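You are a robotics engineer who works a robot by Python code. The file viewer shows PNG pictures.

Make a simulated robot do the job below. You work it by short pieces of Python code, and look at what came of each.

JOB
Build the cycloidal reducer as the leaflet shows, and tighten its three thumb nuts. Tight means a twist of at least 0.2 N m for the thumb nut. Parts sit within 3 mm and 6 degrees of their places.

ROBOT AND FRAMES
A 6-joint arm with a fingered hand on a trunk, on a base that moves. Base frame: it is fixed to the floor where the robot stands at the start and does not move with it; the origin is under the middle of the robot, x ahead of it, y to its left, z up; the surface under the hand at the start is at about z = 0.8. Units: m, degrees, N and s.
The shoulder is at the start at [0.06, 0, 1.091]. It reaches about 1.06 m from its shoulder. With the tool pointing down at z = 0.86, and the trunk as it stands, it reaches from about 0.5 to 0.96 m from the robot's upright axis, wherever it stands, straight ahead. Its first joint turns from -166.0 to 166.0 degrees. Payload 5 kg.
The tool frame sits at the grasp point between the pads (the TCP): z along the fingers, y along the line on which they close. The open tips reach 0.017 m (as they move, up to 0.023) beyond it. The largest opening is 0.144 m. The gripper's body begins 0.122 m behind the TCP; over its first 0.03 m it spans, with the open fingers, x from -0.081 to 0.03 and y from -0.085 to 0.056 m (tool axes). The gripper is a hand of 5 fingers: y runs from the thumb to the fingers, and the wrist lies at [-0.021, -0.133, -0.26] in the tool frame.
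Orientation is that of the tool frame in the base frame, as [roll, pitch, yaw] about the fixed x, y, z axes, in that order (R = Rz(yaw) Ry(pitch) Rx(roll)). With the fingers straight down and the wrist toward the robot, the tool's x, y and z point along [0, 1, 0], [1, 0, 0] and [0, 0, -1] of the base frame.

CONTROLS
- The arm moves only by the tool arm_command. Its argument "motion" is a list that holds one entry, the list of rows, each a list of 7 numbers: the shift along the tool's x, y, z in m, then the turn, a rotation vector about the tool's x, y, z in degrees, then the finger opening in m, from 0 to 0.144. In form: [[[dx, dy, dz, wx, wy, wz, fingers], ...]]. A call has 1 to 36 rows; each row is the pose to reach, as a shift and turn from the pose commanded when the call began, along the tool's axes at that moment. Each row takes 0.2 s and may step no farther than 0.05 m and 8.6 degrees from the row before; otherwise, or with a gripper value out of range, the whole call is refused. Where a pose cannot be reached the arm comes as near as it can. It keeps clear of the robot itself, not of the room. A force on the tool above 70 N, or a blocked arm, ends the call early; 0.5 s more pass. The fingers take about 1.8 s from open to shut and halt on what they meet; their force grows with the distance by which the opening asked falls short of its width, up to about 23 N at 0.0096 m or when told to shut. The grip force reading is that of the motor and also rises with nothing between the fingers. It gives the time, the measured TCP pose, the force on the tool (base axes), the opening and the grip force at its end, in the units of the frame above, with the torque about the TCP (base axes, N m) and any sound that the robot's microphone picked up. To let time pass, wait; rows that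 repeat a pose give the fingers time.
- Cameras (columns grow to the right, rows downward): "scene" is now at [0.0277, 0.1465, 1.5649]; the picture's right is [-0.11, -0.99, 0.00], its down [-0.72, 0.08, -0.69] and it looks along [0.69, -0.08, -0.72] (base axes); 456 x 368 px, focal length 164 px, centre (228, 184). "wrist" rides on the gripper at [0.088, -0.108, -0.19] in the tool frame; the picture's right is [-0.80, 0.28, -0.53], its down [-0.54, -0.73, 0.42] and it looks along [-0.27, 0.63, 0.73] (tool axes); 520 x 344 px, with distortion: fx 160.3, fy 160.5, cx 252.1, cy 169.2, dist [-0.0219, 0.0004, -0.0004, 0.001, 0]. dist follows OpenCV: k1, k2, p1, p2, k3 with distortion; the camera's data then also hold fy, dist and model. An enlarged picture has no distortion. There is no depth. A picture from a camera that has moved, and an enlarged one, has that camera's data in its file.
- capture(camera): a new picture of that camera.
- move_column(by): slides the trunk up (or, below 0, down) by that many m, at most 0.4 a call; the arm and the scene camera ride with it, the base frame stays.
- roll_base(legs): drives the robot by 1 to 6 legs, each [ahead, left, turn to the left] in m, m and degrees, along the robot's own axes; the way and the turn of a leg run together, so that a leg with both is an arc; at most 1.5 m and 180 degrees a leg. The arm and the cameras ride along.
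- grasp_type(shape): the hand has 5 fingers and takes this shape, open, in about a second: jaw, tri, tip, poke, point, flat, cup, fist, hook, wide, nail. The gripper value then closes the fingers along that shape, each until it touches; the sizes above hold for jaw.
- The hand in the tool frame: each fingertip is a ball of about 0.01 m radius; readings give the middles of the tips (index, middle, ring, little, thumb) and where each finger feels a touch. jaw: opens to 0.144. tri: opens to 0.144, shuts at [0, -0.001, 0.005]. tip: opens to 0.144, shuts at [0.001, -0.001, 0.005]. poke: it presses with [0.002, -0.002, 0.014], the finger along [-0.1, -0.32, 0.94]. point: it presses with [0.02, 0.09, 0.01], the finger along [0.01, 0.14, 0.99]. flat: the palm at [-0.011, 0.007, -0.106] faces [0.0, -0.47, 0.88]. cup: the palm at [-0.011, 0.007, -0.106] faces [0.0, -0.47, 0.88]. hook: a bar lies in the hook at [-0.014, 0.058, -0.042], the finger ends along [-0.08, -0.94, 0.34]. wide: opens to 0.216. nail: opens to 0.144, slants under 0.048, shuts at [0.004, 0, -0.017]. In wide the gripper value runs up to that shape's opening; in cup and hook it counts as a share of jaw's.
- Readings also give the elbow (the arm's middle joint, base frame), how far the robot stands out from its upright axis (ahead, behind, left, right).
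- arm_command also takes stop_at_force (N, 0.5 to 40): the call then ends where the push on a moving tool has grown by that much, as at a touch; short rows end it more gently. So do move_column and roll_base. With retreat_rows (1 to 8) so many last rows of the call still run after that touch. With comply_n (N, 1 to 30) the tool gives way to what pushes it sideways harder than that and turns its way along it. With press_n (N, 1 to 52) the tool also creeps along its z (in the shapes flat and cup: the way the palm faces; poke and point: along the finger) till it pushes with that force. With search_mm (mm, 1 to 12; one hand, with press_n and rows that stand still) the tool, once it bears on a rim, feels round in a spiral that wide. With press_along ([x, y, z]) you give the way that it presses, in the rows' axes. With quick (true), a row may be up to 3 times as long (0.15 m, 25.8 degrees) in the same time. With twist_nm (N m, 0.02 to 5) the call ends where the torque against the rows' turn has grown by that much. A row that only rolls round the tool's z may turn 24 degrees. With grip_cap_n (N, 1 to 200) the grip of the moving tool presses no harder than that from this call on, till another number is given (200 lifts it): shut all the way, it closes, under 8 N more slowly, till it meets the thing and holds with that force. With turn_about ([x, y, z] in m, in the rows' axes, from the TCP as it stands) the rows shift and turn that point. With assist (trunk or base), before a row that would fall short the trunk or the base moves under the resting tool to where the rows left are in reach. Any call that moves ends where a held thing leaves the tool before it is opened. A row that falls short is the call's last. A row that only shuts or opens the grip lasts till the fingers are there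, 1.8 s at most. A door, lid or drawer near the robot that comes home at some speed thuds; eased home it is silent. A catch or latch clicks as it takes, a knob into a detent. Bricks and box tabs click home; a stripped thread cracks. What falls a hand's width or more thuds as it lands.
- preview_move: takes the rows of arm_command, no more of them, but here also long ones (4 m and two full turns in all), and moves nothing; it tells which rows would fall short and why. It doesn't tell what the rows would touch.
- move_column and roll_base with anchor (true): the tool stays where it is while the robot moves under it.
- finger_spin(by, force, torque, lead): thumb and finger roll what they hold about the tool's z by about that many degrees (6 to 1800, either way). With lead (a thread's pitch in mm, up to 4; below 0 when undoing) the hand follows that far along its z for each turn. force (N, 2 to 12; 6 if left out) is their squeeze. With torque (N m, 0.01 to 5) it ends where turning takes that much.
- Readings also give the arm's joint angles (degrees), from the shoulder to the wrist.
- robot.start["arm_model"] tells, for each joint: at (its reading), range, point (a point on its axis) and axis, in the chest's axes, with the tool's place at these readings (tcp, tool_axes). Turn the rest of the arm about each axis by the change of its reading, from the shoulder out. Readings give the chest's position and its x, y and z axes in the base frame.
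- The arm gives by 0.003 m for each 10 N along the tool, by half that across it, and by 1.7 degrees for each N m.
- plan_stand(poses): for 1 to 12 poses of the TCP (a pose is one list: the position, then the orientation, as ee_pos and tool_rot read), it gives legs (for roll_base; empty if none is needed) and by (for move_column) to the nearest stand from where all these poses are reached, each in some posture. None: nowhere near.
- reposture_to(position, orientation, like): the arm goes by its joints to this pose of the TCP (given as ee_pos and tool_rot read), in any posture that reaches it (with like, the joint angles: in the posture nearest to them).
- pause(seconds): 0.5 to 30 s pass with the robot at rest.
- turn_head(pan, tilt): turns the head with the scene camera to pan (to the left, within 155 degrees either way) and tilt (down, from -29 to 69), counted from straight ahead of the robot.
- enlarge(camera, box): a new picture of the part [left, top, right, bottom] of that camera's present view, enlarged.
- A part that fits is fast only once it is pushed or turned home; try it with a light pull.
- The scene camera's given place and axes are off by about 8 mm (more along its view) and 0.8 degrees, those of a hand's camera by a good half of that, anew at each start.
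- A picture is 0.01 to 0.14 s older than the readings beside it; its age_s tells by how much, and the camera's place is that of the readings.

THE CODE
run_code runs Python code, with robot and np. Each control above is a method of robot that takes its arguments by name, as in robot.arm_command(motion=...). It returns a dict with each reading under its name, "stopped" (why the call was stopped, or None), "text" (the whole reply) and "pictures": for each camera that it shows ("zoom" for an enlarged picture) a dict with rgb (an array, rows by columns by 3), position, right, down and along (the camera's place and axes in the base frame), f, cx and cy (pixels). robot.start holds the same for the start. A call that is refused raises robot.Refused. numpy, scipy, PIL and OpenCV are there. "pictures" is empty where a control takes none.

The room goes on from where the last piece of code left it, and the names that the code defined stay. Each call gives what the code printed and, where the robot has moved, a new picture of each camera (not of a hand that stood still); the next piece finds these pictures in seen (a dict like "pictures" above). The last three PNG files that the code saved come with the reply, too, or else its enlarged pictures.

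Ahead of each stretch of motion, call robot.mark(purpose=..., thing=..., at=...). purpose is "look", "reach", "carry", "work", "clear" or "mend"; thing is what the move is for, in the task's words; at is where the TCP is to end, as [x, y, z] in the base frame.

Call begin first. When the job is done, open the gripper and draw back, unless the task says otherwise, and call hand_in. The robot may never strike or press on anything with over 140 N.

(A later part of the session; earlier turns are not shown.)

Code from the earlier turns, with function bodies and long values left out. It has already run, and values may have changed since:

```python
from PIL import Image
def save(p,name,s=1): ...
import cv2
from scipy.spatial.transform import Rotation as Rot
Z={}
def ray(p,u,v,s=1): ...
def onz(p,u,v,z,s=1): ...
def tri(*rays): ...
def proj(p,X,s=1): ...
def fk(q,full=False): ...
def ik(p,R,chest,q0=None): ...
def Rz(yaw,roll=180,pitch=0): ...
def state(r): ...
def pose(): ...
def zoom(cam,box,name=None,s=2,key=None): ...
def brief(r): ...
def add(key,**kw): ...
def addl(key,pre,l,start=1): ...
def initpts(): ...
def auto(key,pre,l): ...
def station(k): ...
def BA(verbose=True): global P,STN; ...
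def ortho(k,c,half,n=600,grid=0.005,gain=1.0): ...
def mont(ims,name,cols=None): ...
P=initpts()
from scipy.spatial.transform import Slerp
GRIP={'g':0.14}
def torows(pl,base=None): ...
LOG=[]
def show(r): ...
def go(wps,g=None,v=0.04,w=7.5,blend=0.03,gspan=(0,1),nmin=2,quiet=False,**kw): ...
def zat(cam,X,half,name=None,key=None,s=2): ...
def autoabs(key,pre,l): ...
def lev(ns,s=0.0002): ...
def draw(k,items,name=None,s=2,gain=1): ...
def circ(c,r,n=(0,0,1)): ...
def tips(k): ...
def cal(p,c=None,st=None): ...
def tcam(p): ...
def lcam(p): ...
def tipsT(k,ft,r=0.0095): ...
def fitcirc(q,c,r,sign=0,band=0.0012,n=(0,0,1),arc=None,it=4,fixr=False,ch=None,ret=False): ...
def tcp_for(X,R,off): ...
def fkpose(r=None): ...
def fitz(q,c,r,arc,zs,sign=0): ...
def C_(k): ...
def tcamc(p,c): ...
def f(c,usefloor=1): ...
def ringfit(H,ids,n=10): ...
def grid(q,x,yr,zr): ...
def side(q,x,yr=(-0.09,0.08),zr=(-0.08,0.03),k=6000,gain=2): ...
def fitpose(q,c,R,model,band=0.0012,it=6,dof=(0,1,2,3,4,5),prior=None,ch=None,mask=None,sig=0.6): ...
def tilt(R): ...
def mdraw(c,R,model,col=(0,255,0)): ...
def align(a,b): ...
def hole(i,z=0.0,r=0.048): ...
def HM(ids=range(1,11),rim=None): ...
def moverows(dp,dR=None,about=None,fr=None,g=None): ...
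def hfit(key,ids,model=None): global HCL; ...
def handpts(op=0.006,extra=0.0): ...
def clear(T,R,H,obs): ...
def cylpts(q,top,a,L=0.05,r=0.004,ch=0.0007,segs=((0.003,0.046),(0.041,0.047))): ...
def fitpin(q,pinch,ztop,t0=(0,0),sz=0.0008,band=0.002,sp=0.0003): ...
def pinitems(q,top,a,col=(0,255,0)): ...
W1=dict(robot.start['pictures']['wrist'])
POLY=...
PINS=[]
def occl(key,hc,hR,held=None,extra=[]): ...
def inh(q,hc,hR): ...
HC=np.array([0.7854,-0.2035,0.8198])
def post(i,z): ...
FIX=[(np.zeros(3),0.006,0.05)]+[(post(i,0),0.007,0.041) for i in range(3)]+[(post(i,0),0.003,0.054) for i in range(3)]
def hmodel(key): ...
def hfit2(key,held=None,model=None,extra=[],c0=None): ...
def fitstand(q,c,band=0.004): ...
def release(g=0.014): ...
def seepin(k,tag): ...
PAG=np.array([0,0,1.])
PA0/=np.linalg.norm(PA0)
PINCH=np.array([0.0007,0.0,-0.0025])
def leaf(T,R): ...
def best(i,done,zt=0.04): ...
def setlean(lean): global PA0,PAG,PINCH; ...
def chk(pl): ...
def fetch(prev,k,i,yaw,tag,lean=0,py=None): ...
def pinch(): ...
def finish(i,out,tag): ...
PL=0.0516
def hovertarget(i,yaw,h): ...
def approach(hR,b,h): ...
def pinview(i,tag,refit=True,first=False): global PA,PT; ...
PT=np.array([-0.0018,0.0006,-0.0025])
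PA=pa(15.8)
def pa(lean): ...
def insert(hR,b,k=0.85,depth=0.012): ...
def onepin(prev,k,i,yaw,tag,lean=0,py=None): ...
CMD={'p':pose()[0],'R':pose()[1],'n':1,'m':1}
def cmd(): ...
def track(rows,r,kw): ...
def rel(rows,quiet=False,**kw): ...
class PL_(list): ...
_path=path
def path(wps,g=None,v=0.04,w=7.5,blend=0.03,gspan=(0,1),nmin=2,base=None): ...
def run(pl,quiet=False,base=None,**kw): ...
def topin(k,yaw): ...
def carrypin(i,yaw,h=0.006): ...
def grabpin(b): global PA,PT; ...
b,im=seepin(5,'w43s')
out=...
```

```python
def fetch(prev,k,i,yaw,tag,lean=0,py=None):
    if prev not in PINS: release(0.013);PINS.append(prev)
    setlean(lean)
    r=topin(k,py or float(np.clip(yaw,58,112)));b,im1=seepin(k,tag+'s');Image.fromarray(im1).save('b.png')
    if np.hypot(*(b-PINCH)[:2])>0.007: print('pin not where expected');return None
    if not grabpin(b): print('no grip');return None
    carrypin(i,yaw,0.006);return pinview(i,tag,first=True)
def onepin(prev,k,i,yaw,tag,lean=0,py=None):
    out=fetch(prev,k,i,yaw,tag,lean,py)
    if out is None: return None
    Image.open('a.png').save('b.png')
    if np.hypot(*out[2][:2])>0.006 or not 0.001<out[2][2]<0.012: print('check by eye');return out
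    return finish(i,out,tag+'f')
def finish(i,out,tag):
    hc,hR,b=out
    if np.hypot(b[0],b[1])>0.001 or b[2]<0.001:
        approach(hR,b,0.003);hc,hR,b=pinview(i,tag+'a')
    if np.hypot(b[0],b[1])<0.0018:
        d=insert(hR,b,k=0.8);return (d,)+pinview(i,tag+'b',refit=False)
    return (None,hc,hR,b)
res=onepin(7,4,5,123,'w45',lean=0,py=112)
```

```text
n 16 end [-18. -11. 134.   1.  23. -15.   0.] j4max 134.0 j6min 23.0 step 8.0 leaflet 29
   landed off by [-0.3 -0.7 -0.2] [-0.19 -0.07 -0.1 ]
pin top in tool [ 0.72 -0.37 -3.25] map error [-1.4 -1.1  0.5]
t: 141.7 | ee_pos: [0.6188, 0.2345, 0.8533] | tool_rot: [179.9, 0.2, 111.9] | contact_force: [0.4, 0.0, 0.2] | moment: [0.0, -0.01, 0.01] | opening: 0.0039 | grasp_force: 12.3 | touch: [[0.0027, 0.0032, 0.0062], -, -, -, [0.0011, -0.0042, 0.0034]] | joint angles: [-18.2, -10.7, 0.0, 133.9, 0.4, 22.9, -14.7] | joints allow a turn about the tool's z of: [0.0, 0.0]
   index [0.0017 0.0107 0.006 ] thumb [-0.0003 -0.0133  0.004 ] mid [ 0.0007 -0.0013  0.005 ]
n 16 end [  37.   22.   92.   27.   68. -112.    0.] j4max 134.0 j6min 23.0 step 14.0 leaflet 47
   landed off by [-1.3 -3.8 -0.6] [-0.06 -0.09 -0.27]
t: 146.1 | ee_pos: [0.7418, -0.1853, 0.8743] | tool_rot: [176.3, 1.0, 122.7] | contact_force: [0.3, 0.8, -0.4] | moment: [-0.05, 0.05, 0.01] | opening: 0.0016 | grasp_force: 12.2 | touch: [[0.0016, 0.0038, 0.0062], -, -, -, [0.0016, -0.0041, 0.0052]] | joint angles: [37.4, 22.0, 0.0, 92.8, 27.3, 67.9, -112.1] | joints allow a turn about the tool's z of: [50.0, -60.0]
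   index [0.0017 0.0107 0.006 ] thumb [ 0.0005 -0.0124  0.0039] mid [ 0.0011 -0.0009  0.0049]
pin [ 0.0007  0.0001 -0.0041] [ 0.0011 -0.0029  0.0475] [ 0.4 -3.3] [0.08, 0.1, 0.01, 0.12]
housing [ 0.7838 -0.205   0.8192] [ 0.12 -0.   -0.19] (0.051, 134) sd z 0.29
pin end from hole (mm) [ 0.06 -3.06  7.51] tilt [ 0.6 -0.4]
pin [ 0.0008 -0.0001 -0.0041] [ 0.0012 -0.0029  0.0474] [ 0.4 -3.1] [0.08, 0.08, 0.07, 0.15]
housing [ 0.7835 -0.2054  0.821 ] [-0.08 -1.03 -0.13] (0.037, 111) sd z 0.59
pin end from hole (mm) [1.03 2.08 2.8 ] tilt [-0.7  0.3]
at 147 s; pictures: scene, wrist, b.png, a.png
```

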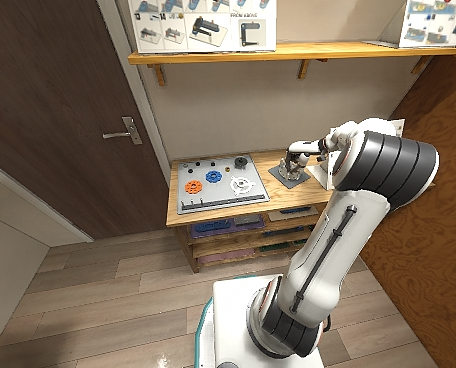

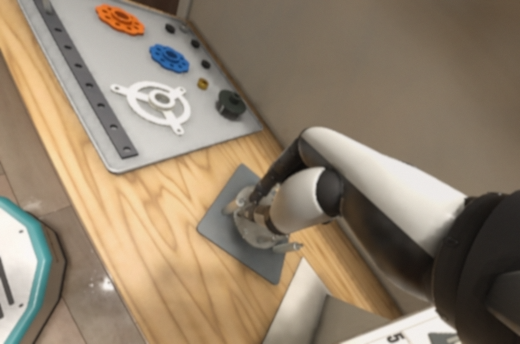

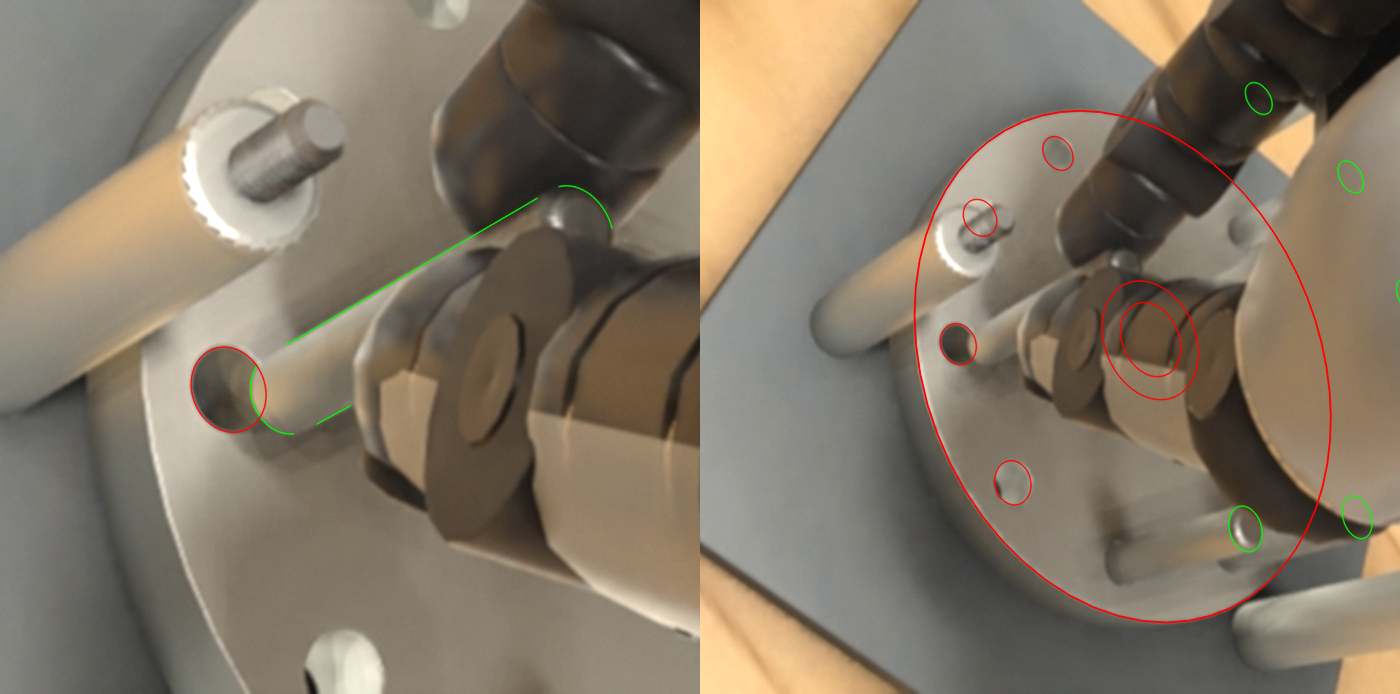

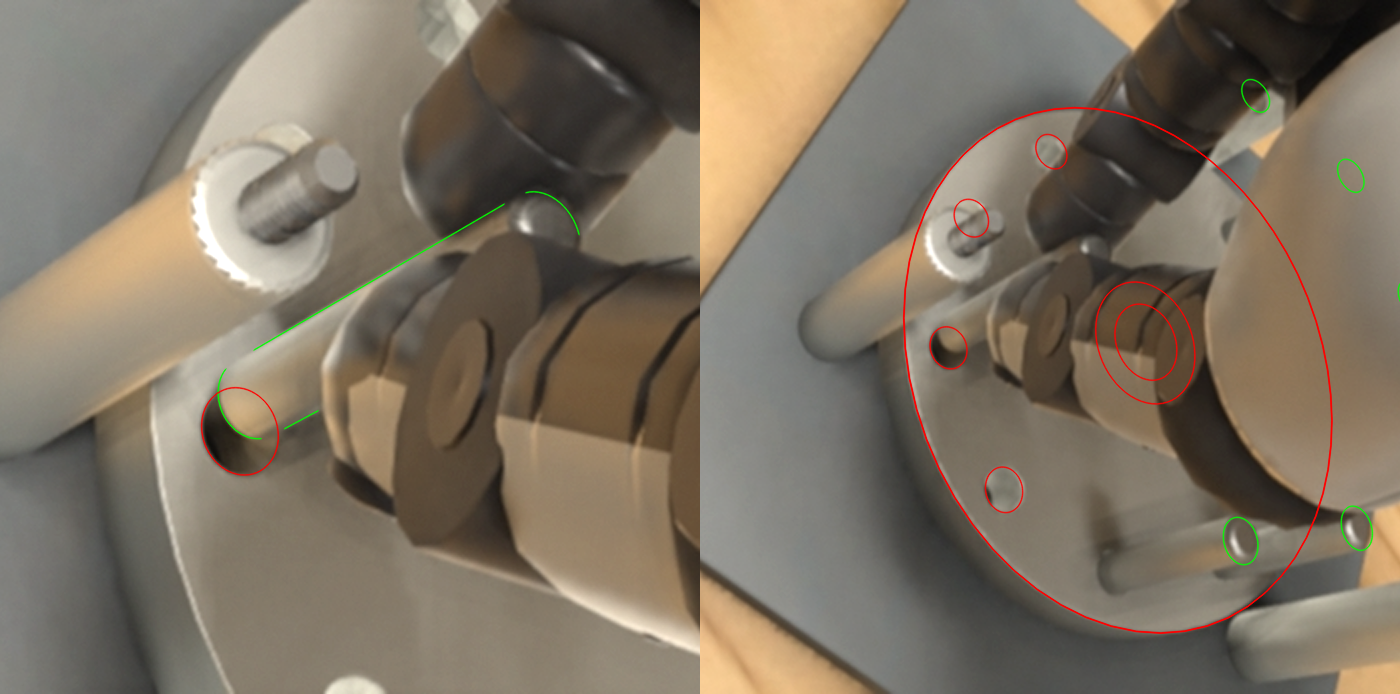

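```python
def hmodel(key):
    q=lcam(key);az=np.degrees(np.arctan2(*(q['position']-HC)[1::-1]))
    return [(hole(i),0.0043,0) for i in range(1,11) if i not in PINS]+[((0,0,0),0.058,0,[(az+105,az+255)]),((0,0,0),0.058,0,[(az-75,az+75)]),((0,0,0.0041),0.01353,1),((0,0,0.0041),0.00845,-1)]+[(hole(i,0.0396),0.004,0,[(az+95,az+265)]) for i in PINS]
def occl(key,hc,hR,held=None,extra=[]):
    q=lcam(key);qf=lcam(dict(W1,tcp=Z[key]['tcp'],R=Z[key]['R']));obs=FIX+[(hole(j),0.0045,0.038) for j in PINS]+extra
    def mask(u0,X):
        ok=np.array([cv2.pointPolygonTest(POLY,(float(u),float(v)),False)<0 for u,v in proj(qf,X)])
        Xh=(X-hc)@hR;o=hR.T@(q['position']-hc);d=o-Xh
        for c,r,top in obs:
            tm=np.clip((top+(0.001 if r!=0.0045 else 0)-Xh[:,2])/d[:,2],0,1);t=np.clip(((c[:2]-Xh[:,:2])*d[:,:2]).sum(1)/(d[:,:2]**2).sum(1),0,tm)
            ok&=~((np.linalg.norm(Xh[:,:2]+t[:,None]*d[:,:2]-c[:2],axis=1)<r+0.0012)&(tm>0.004))
        if held is not None:
            dn=q['position']-X;dn/=np.linalg.norm(dn,axis=1)[:,None]
            for Y,r in held: ok&=np.linalg.norm(np.cross(Y-X,dn),axis=1)>r
        return ok
    return mask
def hfit2(key,held=None,model=None,extra=[],c0=None):
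    q=lcam(key);c=np.array([0.7849,-0.2039,0.8195]) if c0 is None else c0;R=np.eye(3);m=model or hmodel(key)
    for band,dof,it in((0.003,(0,1,5),4),(0.0012,(0,1,2,3,4,5),5)):
        c,R,e,sd=fitpose(q,c,R,m,band=band,it=it,dof=dof,prior=[0.003,0.003,0.0005]+[0.0012]*3,mask=occl(key,c,R,held,extra))
    print('housing',c,np.degrees(Rot.from_matrix(R).as_rotvec()).round(2),e,'sd z',round(sd[2]*1000,2));return c,R
HC=np.array([0.7849,-0.2039,0.8195])
_track=track;EL={'e':np.zeros(3)}
def track(rows,r,kw):
    p,R=cmd();pn=p+R@np.array(rows[-1][:3]);_track(rows,r,kw)
    EL['e']=pose()[0]-pn if np.linalg.norm(rows[-1][:3])>0.1 and not r.get('stopped') else np.zeros(3)
def approach(hR,b,h):
    p,R_=pose();e=0.45*EL['e'];lat=-hR@np.array([b[0],b[1],0])+e*[1,1,0];ax=hR[:,2];d=b[2]-h-e[2];dR=align(-R_@PA,ax)
    return run(moverows([lat*0.7-ax*d*0.4,lat-ax*d] if d>0 else [lat*0.2-ax*d,lat-ax*d],dR,p+R_@(PT+PA*PL),[0.65,1]),quiet=True)
hc,hR,b=pinview(5,'w46')
d=insert(hR,b,k=0.75);out=pinview(5,'w47',refit=False)
```

```text
pin [ 0.0008  0.0002 -0.0041] [ 0.0012 -0.003   0.0474] [ 0.4 -3.5] [0.06, 0.07, 0.05, 0.11]
housing [ 0.7837 -0.2054  0.8199] [ 0.02 -0.04 -0.14] (0.045, 110) sd z 0.28
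pin end from hole (mm) [0.76 2.05 3.27] tilt [-0.  0.]
t: 149.3 | ee_pos: [0.742, -0.1817, 0.8561] | tool_rot: [176.5, 0.4, 123.3] | contact_force: [-0.3, 0.9, 1.6] | moment: [-0.01, -0.01, -0.03] | opening: 0.0015 | grasp_force: 12.3 | touch: [[0.0008, 0.0037, 0.0053], -, -, -, [0.0011, -0.004, 0.0054]] | joint angles: [37.2, 23.5, 0.0, 93.3, 28.3, 67.1, -113.2] | joints allow a turn about the tool's z of: [40.0, -60.0] | stopped in row 9: the force on the tool changed by as much as was asked; the commanded pose now lies on the row's line, as far along as the tool got
   index [0.0017 0.0107 0.006 ] thumb [ 0.0005 -0.0124  0.0039] mid [ 0.0011 -0.0009  0.0049]
depth mm 11.2
housing [ 0.7836 -0.205   0.8193] [ 0.   -0.01 -0.01] (0.019, 40) sd z 0.28
pin end from hole (mm) [  0.     0.93 -10.66] tilt [0. 0.]
at 149 s; pictures: scene, wrist, a.png
```

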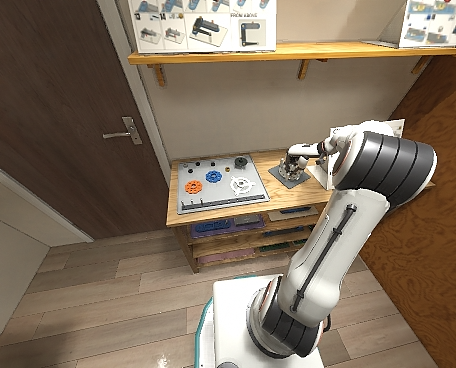

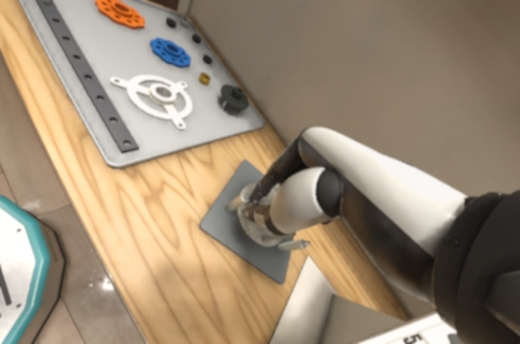

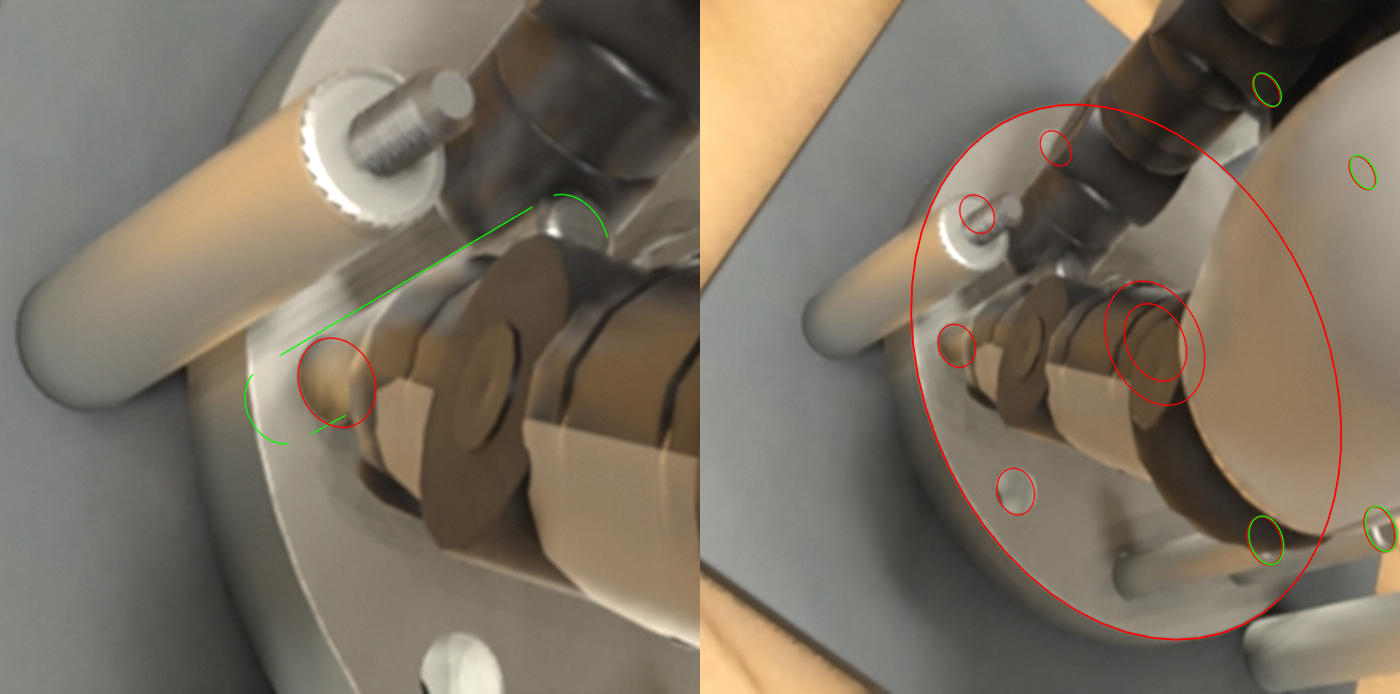

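```python
res=onepin(5,3,6,70,'w48',lean=0,py=90)
```

```text
n 16 end [-33.  -7. 131. -49.  35.  54.   0.] j4max 131.0 j6min 32.0 step 21.0 leaflet 44
   landed off by [ 2.3  1.7 -5.9] [-0.2  0.  -0.1]
pin top in tool [-0.88 -3.07 -7.8 ] map error [-1.5 -0.1 -0.7]
t: 157.1 | ee_pos: [0.6164, 0.2751, 0.853] | tool_rot: [179.9, 0.2, 89.9] | contact_force: [1.1, -0.2, -0.3] | moment: [0.0, -0.03, 0.0] | opening: 0.0054 | grasp_force: 12.3 | touch: [[0.0007, 0.0025, 0.0046], -, -, -, [0.0006, -0.0036, 0.0039]] | joint angles: [-32.9, -7.5, 0.0, 130.8, -49.5, 35.5, 54.4] | joints allow a turn about the tool's z of: [190.0, -10.0]
   index [0.0018 0.0097 0.0054] thumb [-0.0013 -0.0135  0.004 ] mid [ 0.0003 -0.0019  0.0047]
n 17 end [ 30.  10. 110.  10.  24. -30.   0.] j4max 131.0 j6min 24.0 step 8.0 leaflet 28
   landed off by [ 0.7 -0.9  1.8] [-0.13  0.22  0.23]
t: 161.0 | ee_pos: [0.7373, -0.2115, 0.8741] | tool_rot: [176.5, 1.1, 70.2] | contact_force: [-0.4, -0.4, 0.3] | moment: [0.02, 0.01, 0.01] | opening: 0.0047 | grasp_force: 12.1 | touch: [[0.0016, 0.0037, 0.0047], -, -, -, [0.0005, -0.0034, 0.0042]] | joint angles: [30.1, 9.2, 0.0, 110.2, 10.3, 24.5, -30.0] | joints allow a turn about the tool's z of: [0.0, 0.0]
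   index [0.0022 0.0111 0.005 ] thumb [ 0.0006 -0.0113  0.005 ] mid [ 0.0014 -0.0001  0.005 ]
pin [ 0.0015  0.0005 -0.0039] [ 0.0018 -0.0014  0.0477] [ 0.4 -2.1] [0.03, 0.02, 0.01, 0.15]
housing [ 0.7856 -0.2044  0.8193] [-0.17  0.09 -0.03] (0.078, 382) sd z 0.14
pin end from hole (mm) [ 1.04 -0.68  6.99] tilt [ 1.2 -0.9]
pin [ 0.0014  0.0007 -0.0037] [ 0.0028 -0.0027  0.0478] [ 1.6 -3.8] [0.04, 0.03, 0.05, 0.15]
housing [ 0.7846 -0.2037  0.8198] [-0.18  0.13 -0.2 ] (0.076, 358) sd z 0.15
pin end from hole (mm) [-1.35  2.82  3.8 ] tilt [-1.1  1.5]
at 162 s; pictures: scene, wrist, b.png, a.png
```

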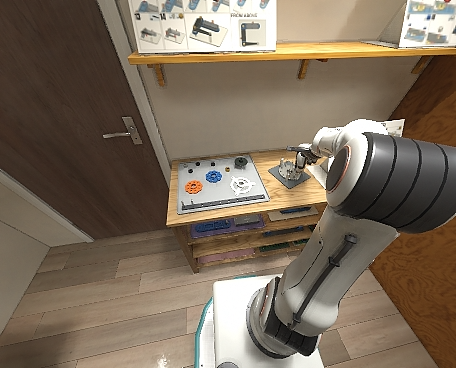

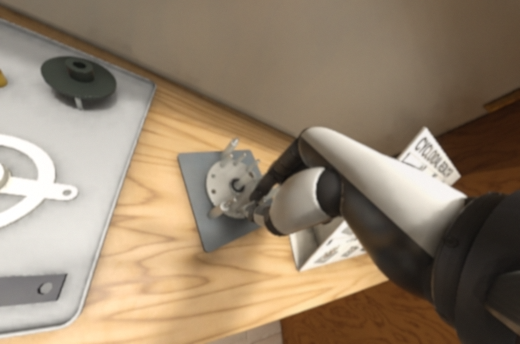

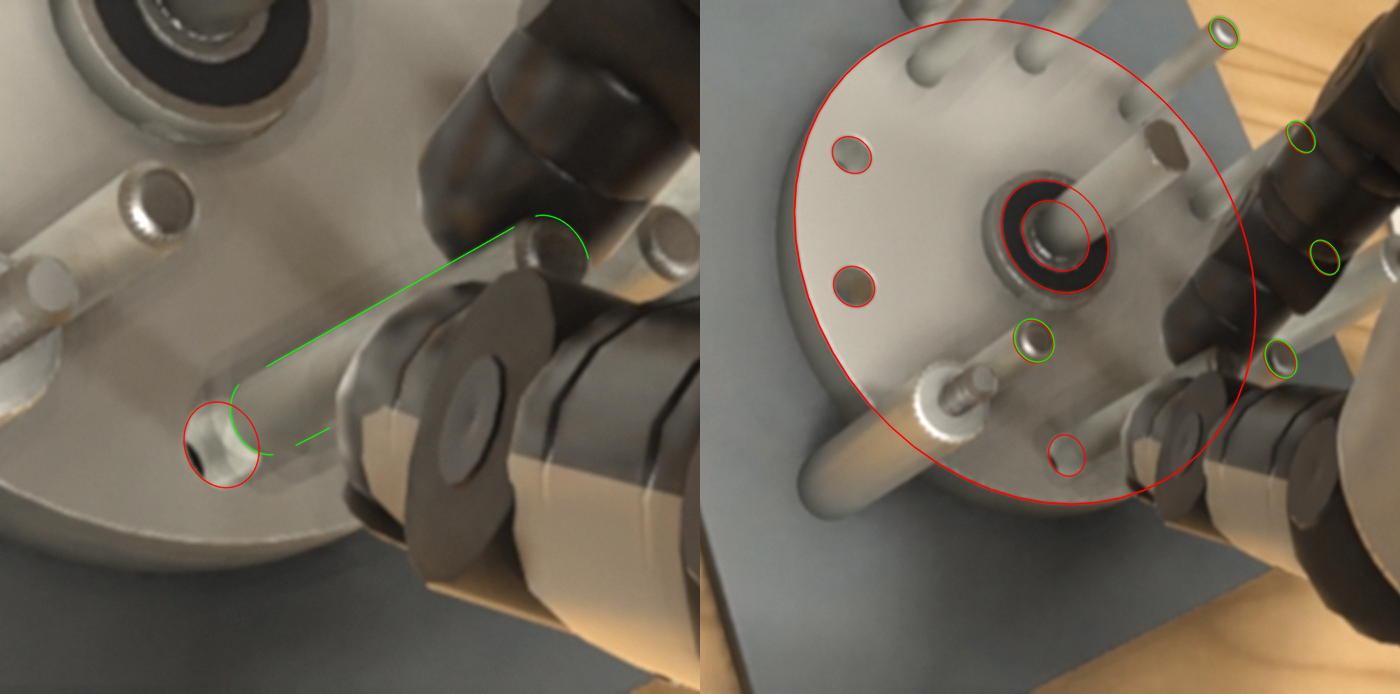

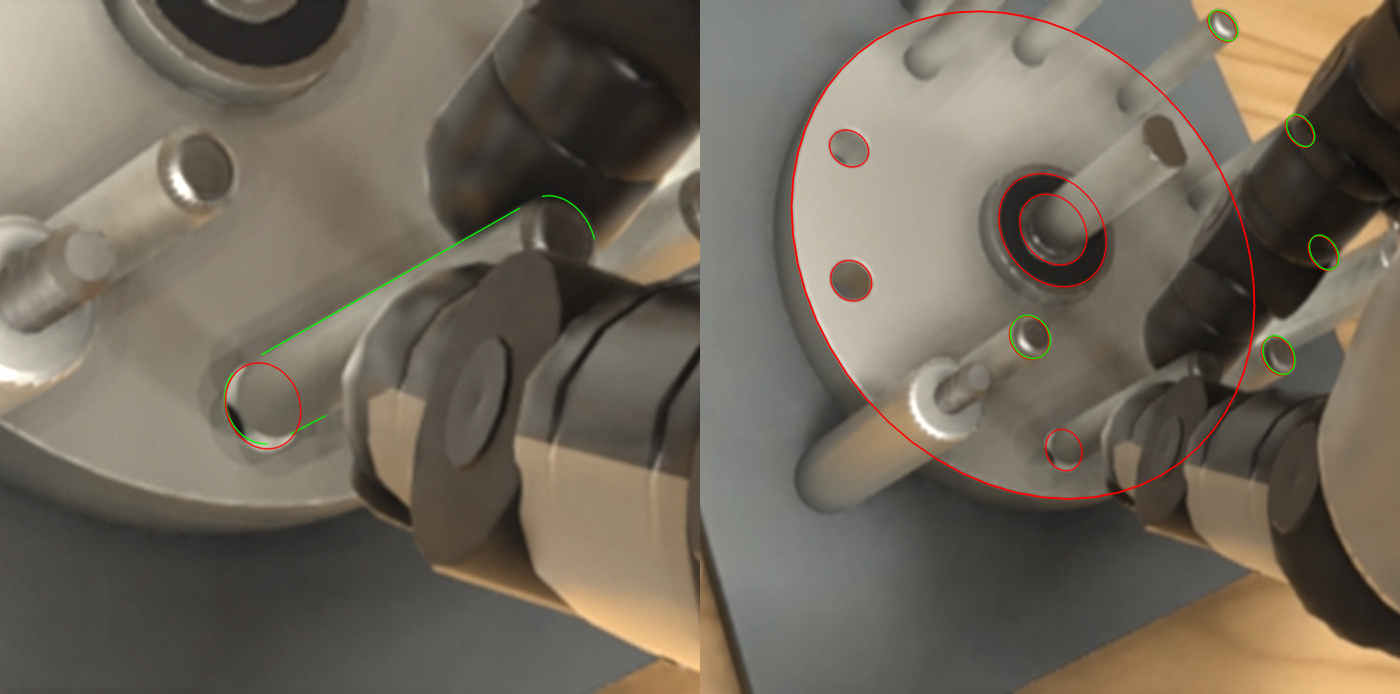

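```python
PT=np.array([0.0015,0.0005,-0.0039]);PA=np.array([0.0018,-0.0014,0.0477])-PT;PA/=np.linalg.norm(PA)
def finish(i,out,tag):
    hc,hR,b=out
    if np.hypot(b[0],b[1])>0.001 or b[2]<0.001:
        approach(hR,b,0.003);hc,hR,b=pinview(i,tag+'a',refit=False)
    if np.hypot(b[0],b[1])<0.0022:
        d=insert(hR,b,k=0.8);return (d,)+pinview(i,tag+'b',refit=False)
    return (None,hc,hR,b)
hc,hR,b=pinview(6,'w49',refit=False);Image.open('a.png').save('b.png')
if np.hypot(b[0],b[1])<0.0022: d=insert(hR,b,k=0.8);out=pinview(6,'w50',refit=False)
```

```text
housing [ 0.7846 -0.2038  0.8197] [-0.14  0.09 -0.17] (0.074, 357) sd z 0.15
pin end from hole (mm) [-0.48  1.45  4.07] tilt [ 0.  -0.2]
t: 164.9 | ee_pos: [0.7363, -0.212, 0.8561] | tool_rot: [177.8, 0.6, 70.1] | contact_force: [0.7, -0.5, -0.2] | moment: [0.01, -0.02, 0.0] | opening: 0.0039 | grasp_force: 11.8 | touch: [[0.0022, 0.0039, 0.0058], -, -, -, [0.0011, -0.0022, 0.0038]] | joint angles: [30.2, 11.2, 0.0, 109.8, 11.0, 24.2, -30.6] | joints allow a turn about the tool's z of: [0.0, 0.0] | stopped in row 9: the force on the tool changed by as much as was asked; the commanded pose now lies on the row's line, as far along as the tool got
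   index [0.0015 0.0106 0.0054] thumb [ 0.0013 -0.0117  0.0029] mid [ 0.0014 -0.0006  0.0042]
depth mm 11.4
housing [ 0.7842 -0.2041  0.8197] [ 0.06  0.21 -0.11] (0.073, 343) sd z 0.15
pin end from hole (mm) [  0.63  -0.83 -11.5 ] tilt [ 0.2 -0.3]
at 165 s; pictures: scene, wrist, b.png, a.png
```

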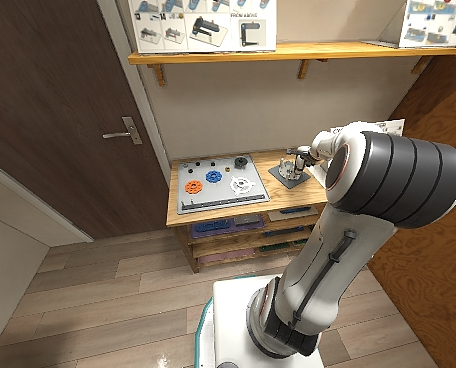

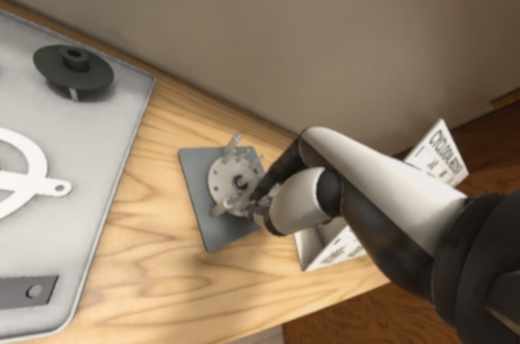

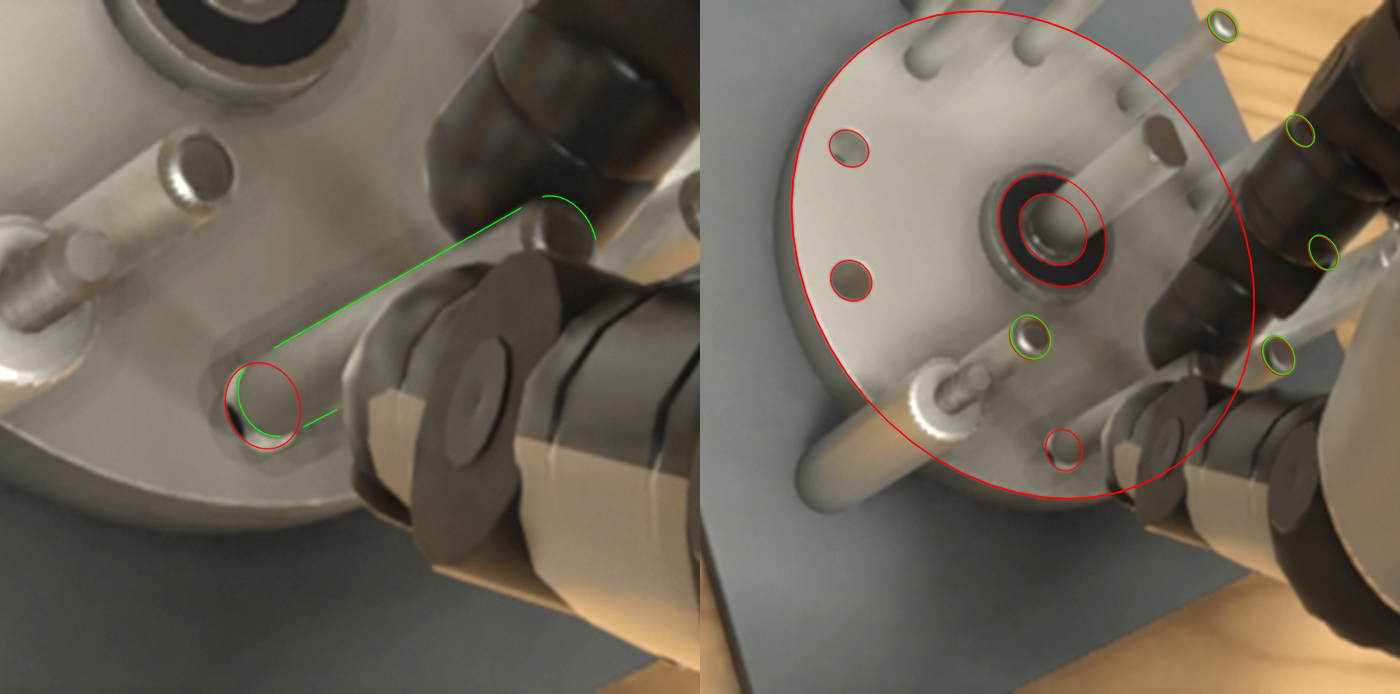

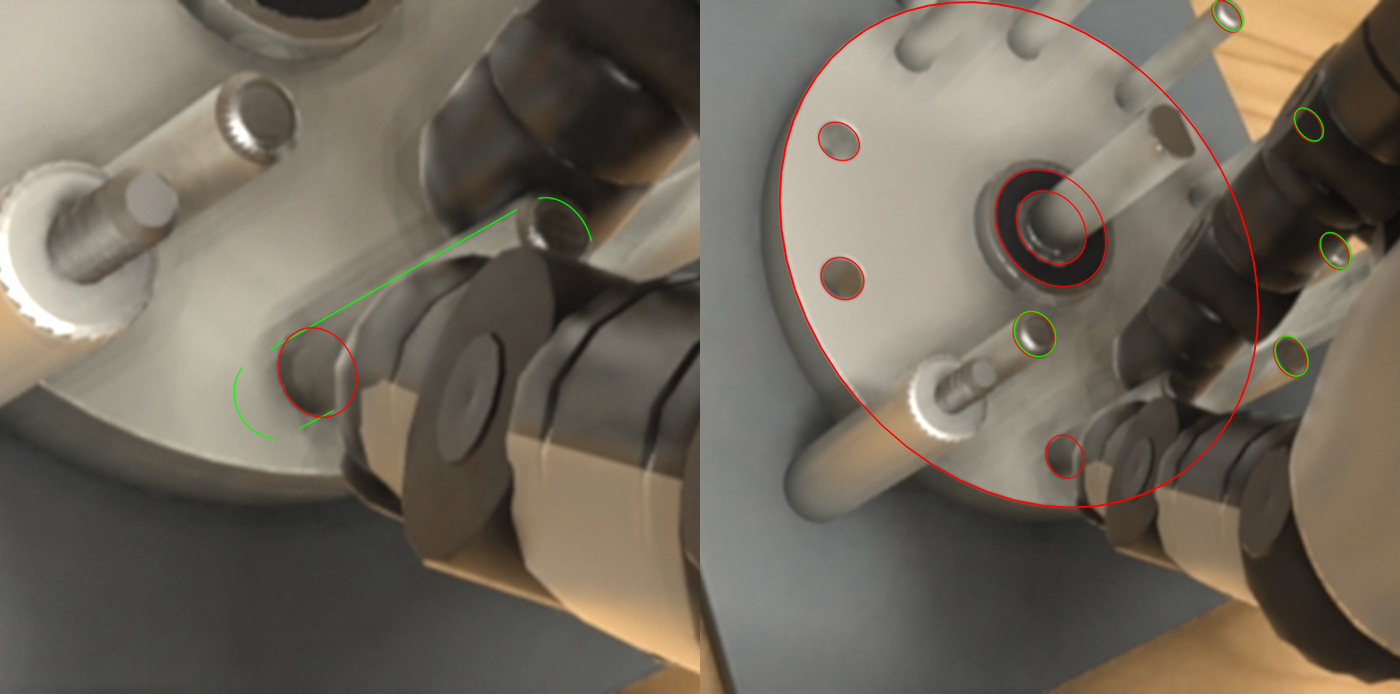

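```python
res=onepin(6,2,3,115,'w51',lean=0,py=105)
```

```text
n 17 end [-34.  -5. 129. -36.  28.  35.   0.] j4max 129.0 j6min 24.0 step 6.0 leaflet 26
   landed off by [0.9 0.2 1.2] [-0.19 -0.05  0.  ]
pin top in tool [ 0.37 -1.96 -1.08] map error [-1.6 -0.9 -0.4]
t: 172.4 | ee_pos: [0.6124, 0.3186, 0.8526] | tool_rot: [179.9, 0.2, 104.9] | contact_force: [-0.5, 0.9, -0.3] | moment: [0.01, -0.03, 0.01] | opening: 0.003 | grasp_force: 11.7 | touch: [[0.0012, 0.0038, 0.0061], -, -, -, [0.0, -0.0046, 0.0032]] | joint angles: [-33.4, -5.8, 0.0, 129.2, -35.8, 27.3, 34.7] | joints allow a turn about the tool's z of: [200.0, 0.0]
   index [0.0026 0.0111 0.0059] thumb [-0.0001 -0.013   0.0035] mid [ 0.0013 -0.0009  0.0047]
n 18 end [ 32.  24.  91.  29.  58. -98.   0.] j4max 129.0 j6min 27.0 step 13.0 leaflet 63
   landed off by [-1.6 -0.2  0.8] [ 0.06  0.1  -0.17]
t: 177.2 | ee_pos: [0.7919, -0.1579, 0.8754] | tool_rot: [176.4, 0.8, 114.8] | contact_force: [-0.2, -0.5, 0.1] | moment: [0.0, 0.0, 0.03] | opening: 0.0031 | grasp_force: 12.2 | touch: [[0.0017, 0.0038, 0.0047], -, -, -, [0.0017, -0.0044, 0.0041]] | joint angles: [31.7, 23.2, 0.0, 91.0, 29.4, 57.9, -97.5] | joints allow a turn about the tool's z of: [30.0, -70.0]
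   index [0.003  0.0107 0.0063] thumb [ 0.0012 -0.0123  0.0042] mid [ 0.0021 -0.0008  0.0052]
pin [ 0.0022 -0.0002  0.0028] [ 0.0013 -0.0028  0.0543] [-1.1 -2.9] [0.03, 0.09, 0.14, 0.14]
housing [ 0.7841 -0.2034  0.82  ] [ 0.14  0.08 -0.11] (0.072, 295) sd z 0.1
pin end from hole (mm) [-0.76 -0.99  0.85] tilt [ 1.5 -1.5]
check by eye
at 177 s; pictures: scene, wrist, a.png, b.png
```

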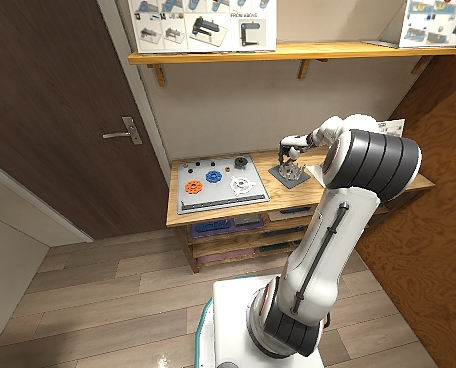

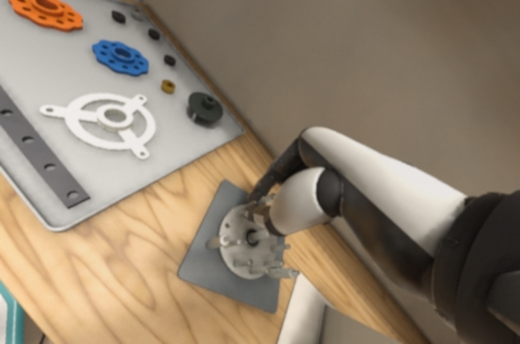

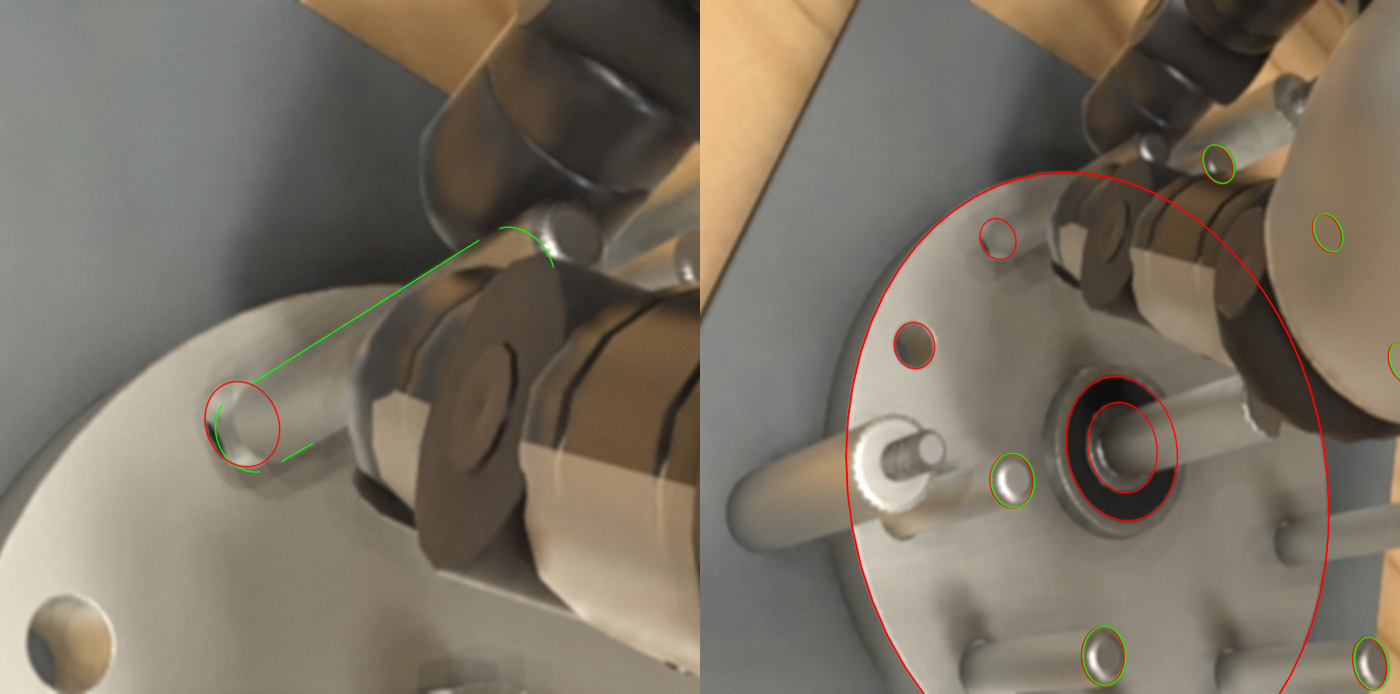

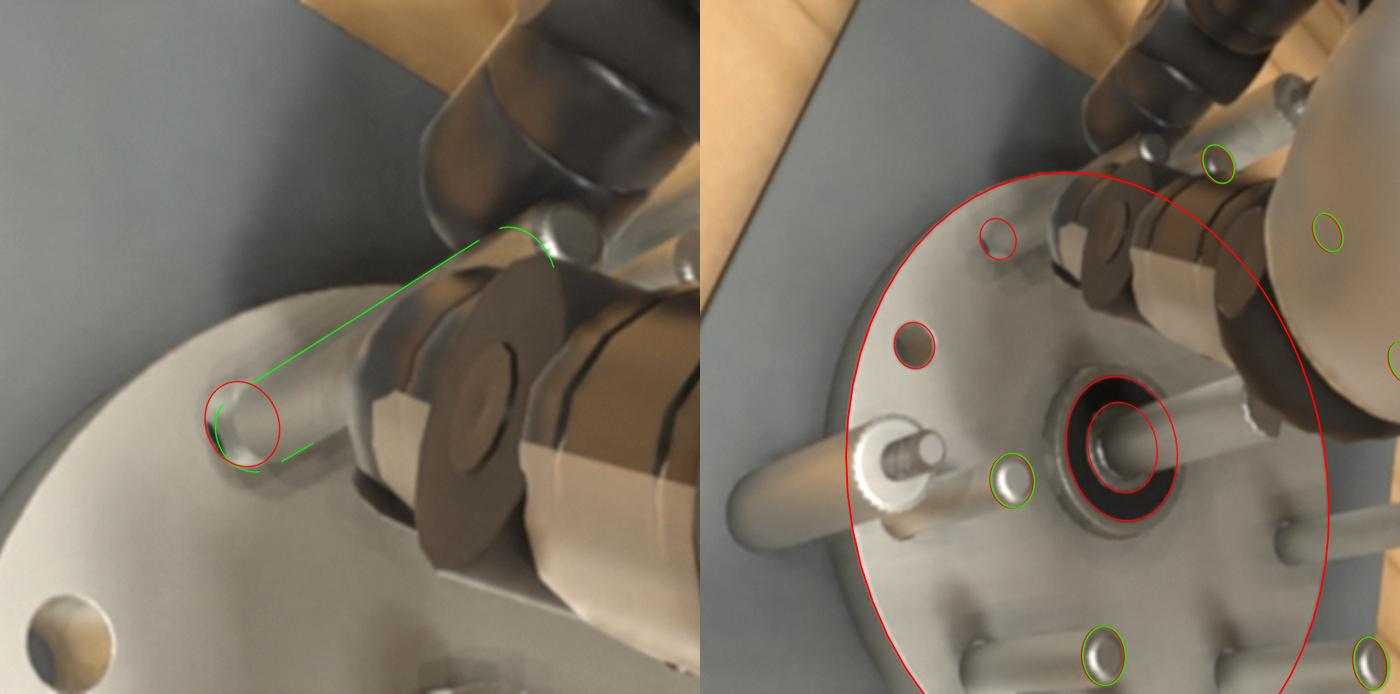

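```python
q=tcam(Z['w51p']);top,a,e=fitpin(q,pinch(),-0.003,(0.0,-0.05),sz=0.0004,band=0.0009,sp=0.0004);print(top,top+a*PL,np.degrees(a[:2]),e);PT,PA=top,a
out=pinview(3,'w52',refit=False)
```

```text
[ 0.0018  0.0008 -0.0033] [ 0.0022 -0.0038  0.0481] [ 0.381  -5.0823] [0.06, 0.03, 0.02, 0.11]
housing [ 0.7841 -0.2034  0.82  ] [ 0.13  0.08 -0.12] (0.069, 303) sd z 0.1
pin end from hole (mm) [-2.43 -0.64  7.04] tilt [-1.1 -1.1]
at 177 s; pictures: a.png
```

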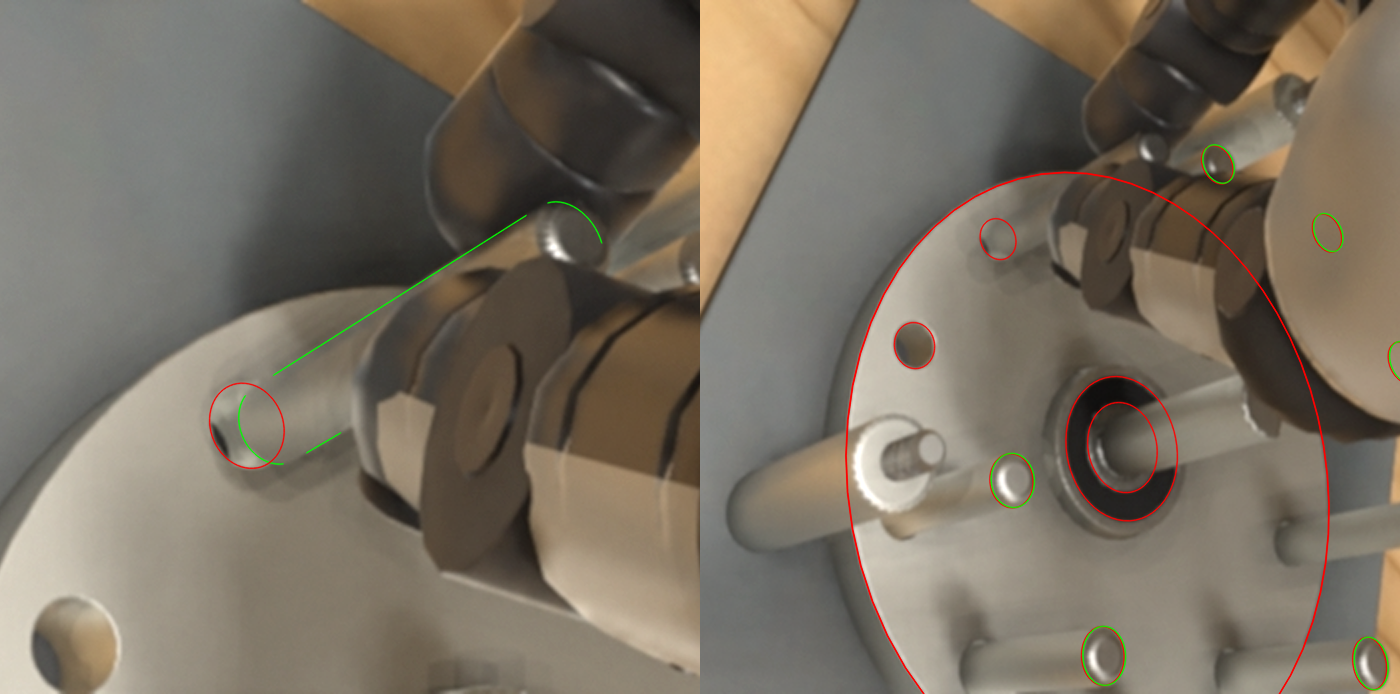

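```python
res=finish(3,out,'w53');Image.open('a.png').save('c.png')
_fitpin=fitpin
def fitpin(q,pinch,ztop,t0=(0,0),sz=0.0008,band=0.002,sp=0.0003): return _fitpin(q,pinch,ztop-0.0008*(band>0.002),t0,min(sz,0.0004),min(band,0.0014),sp)
if res[0] is not None and res[3][2]<-0.008:
    out=fetch(3,1,4,47,'w54',lean=0,py=85)
```

```text
housing [ 0.7834 -0.2029  0.8196] [ 0.    0.31 -0.21] (0.074, 293) sd z 0.09
pin end from hole (mm) [-0.63 -0.53  1.85] tilt [ 0.3 -0. ]
t: 180.2 | ee_pos: [0.7937, -0.1575, 0.8565] | tool_rot: [174.9, 0.4, 114.8] | contact_force: [0.5, 0.6, 0.2] | moment: [0.0, 0.02, -0.01] | opening: 0.0017 | grasp_force: 12.0 | touch: [[0.0019, 0.0038, 0.0057], -, -, -, [0.0017, -0.0038, 0.0053]] | joint angles: [32.2, 24.4, 0.0, 92.7, 33.8, 56.2, -101.2] | joints allow a turn about the tool's z of: [30.0, -70.0]
   index [0.003  0.0107 0.0063] thumb [ 0.0012 -0.0123  0.0042] mid [ 0.0021 -0.0008  0.0052]
depth mm 11.3
housing [ 0.784  -0.2038  0.8202] [ 0.04  0.38 -0.24] (0.062, 274) sd z 0.1
pin end from hole (mm) [  0.44   1.   -11.94] tilt [ 0.4 -0. ]
n 17 end [-45.   1. 122. -57.  47.  68.   0.] j4max 126.0 j6min 30.0 step 20.0 leaflet 61
   landed off by [-1.8 -1.3  0.5] [ 0.18 -0.22  0.1 ]
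pin top in tool [ 1.07  1.52 -1.63] map error [-1.  -1.4 -0.6]
t: 188.2 | ee_pos: [0.6097, 0.3596, 0.8522] | tool_rot: [179.8, -0.2, 85.1] | contact_force: [-0.3, 0.4, 0.1] | moment: [0.01, 0.0, 0.02] | opening: 0.0026 | grasp_force: 12.3 | touch: [[0.0012, 0.0033, 0.0048], -, -, -, [-0.0002, -0.0037, 0.0056]] | joint angles: [-44.5, 0.8, 0.0, 122.3, -57.6, 46.5, 68.9] | joints allow a turn about the tool's z of: [180.0, -20.0]
   index [0.0015 0.0107 0.0064] thumb [-0.0002 -0.0129  0.0039] mid [ 0.0006 -0.0011  0.0052]
n 18 end [ 16.  10. 109. -48.  34.  47.   0.] j4max 122.0 j6min 34.0 step 7.0 leaflet 79
   landed off by [ 1.7 -0.1  2.4] [ 0.11 -0.02  0.13]
t: 193.0 | ee_pos: [0.7651, -0.1607, 0.877] | tool_rot: [176.4, 0.8, 47.1] | contact_force: [0.8, 0.3, -0.6] | moment: [0.02, -0.01, 0.03] | opening: 0.0025 | grasp_force: 11.9 | touch: [[0.0008, 0.0038, 0.0056], -, -, -, [0.0006, -0.0036, 0.0051]] | joint angles: [16.0, 10.3, 0.0, 108.5, -46.9, 34.2, 46.3] | joints allow a turn about the tool's z of: [130.0, -10.0]
   index [0.0015 0.0107 0.0064] thumb [-0.0002 -0.0129  0.0039] mid [ 0.0006 -0.0011  0.0052]
pin [ 0.0007  0.0017 -0.0033] [ 0.0007 -0.0024  0.0481] [-0.1 -4.6] [0.04, 0.05, 0.02, 0.11]
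housing [ 0.7847 -0.2041  0.8211] [-0.03  0.02 -1.28] (0.055, 138) sd z 0.18
pin end from hole (mm) [ 0.48 -0.86  7.76] tilt [-1.3  0. ]
at 193 s; pictures: scene, wrist, c.png, b.png, a.png
```

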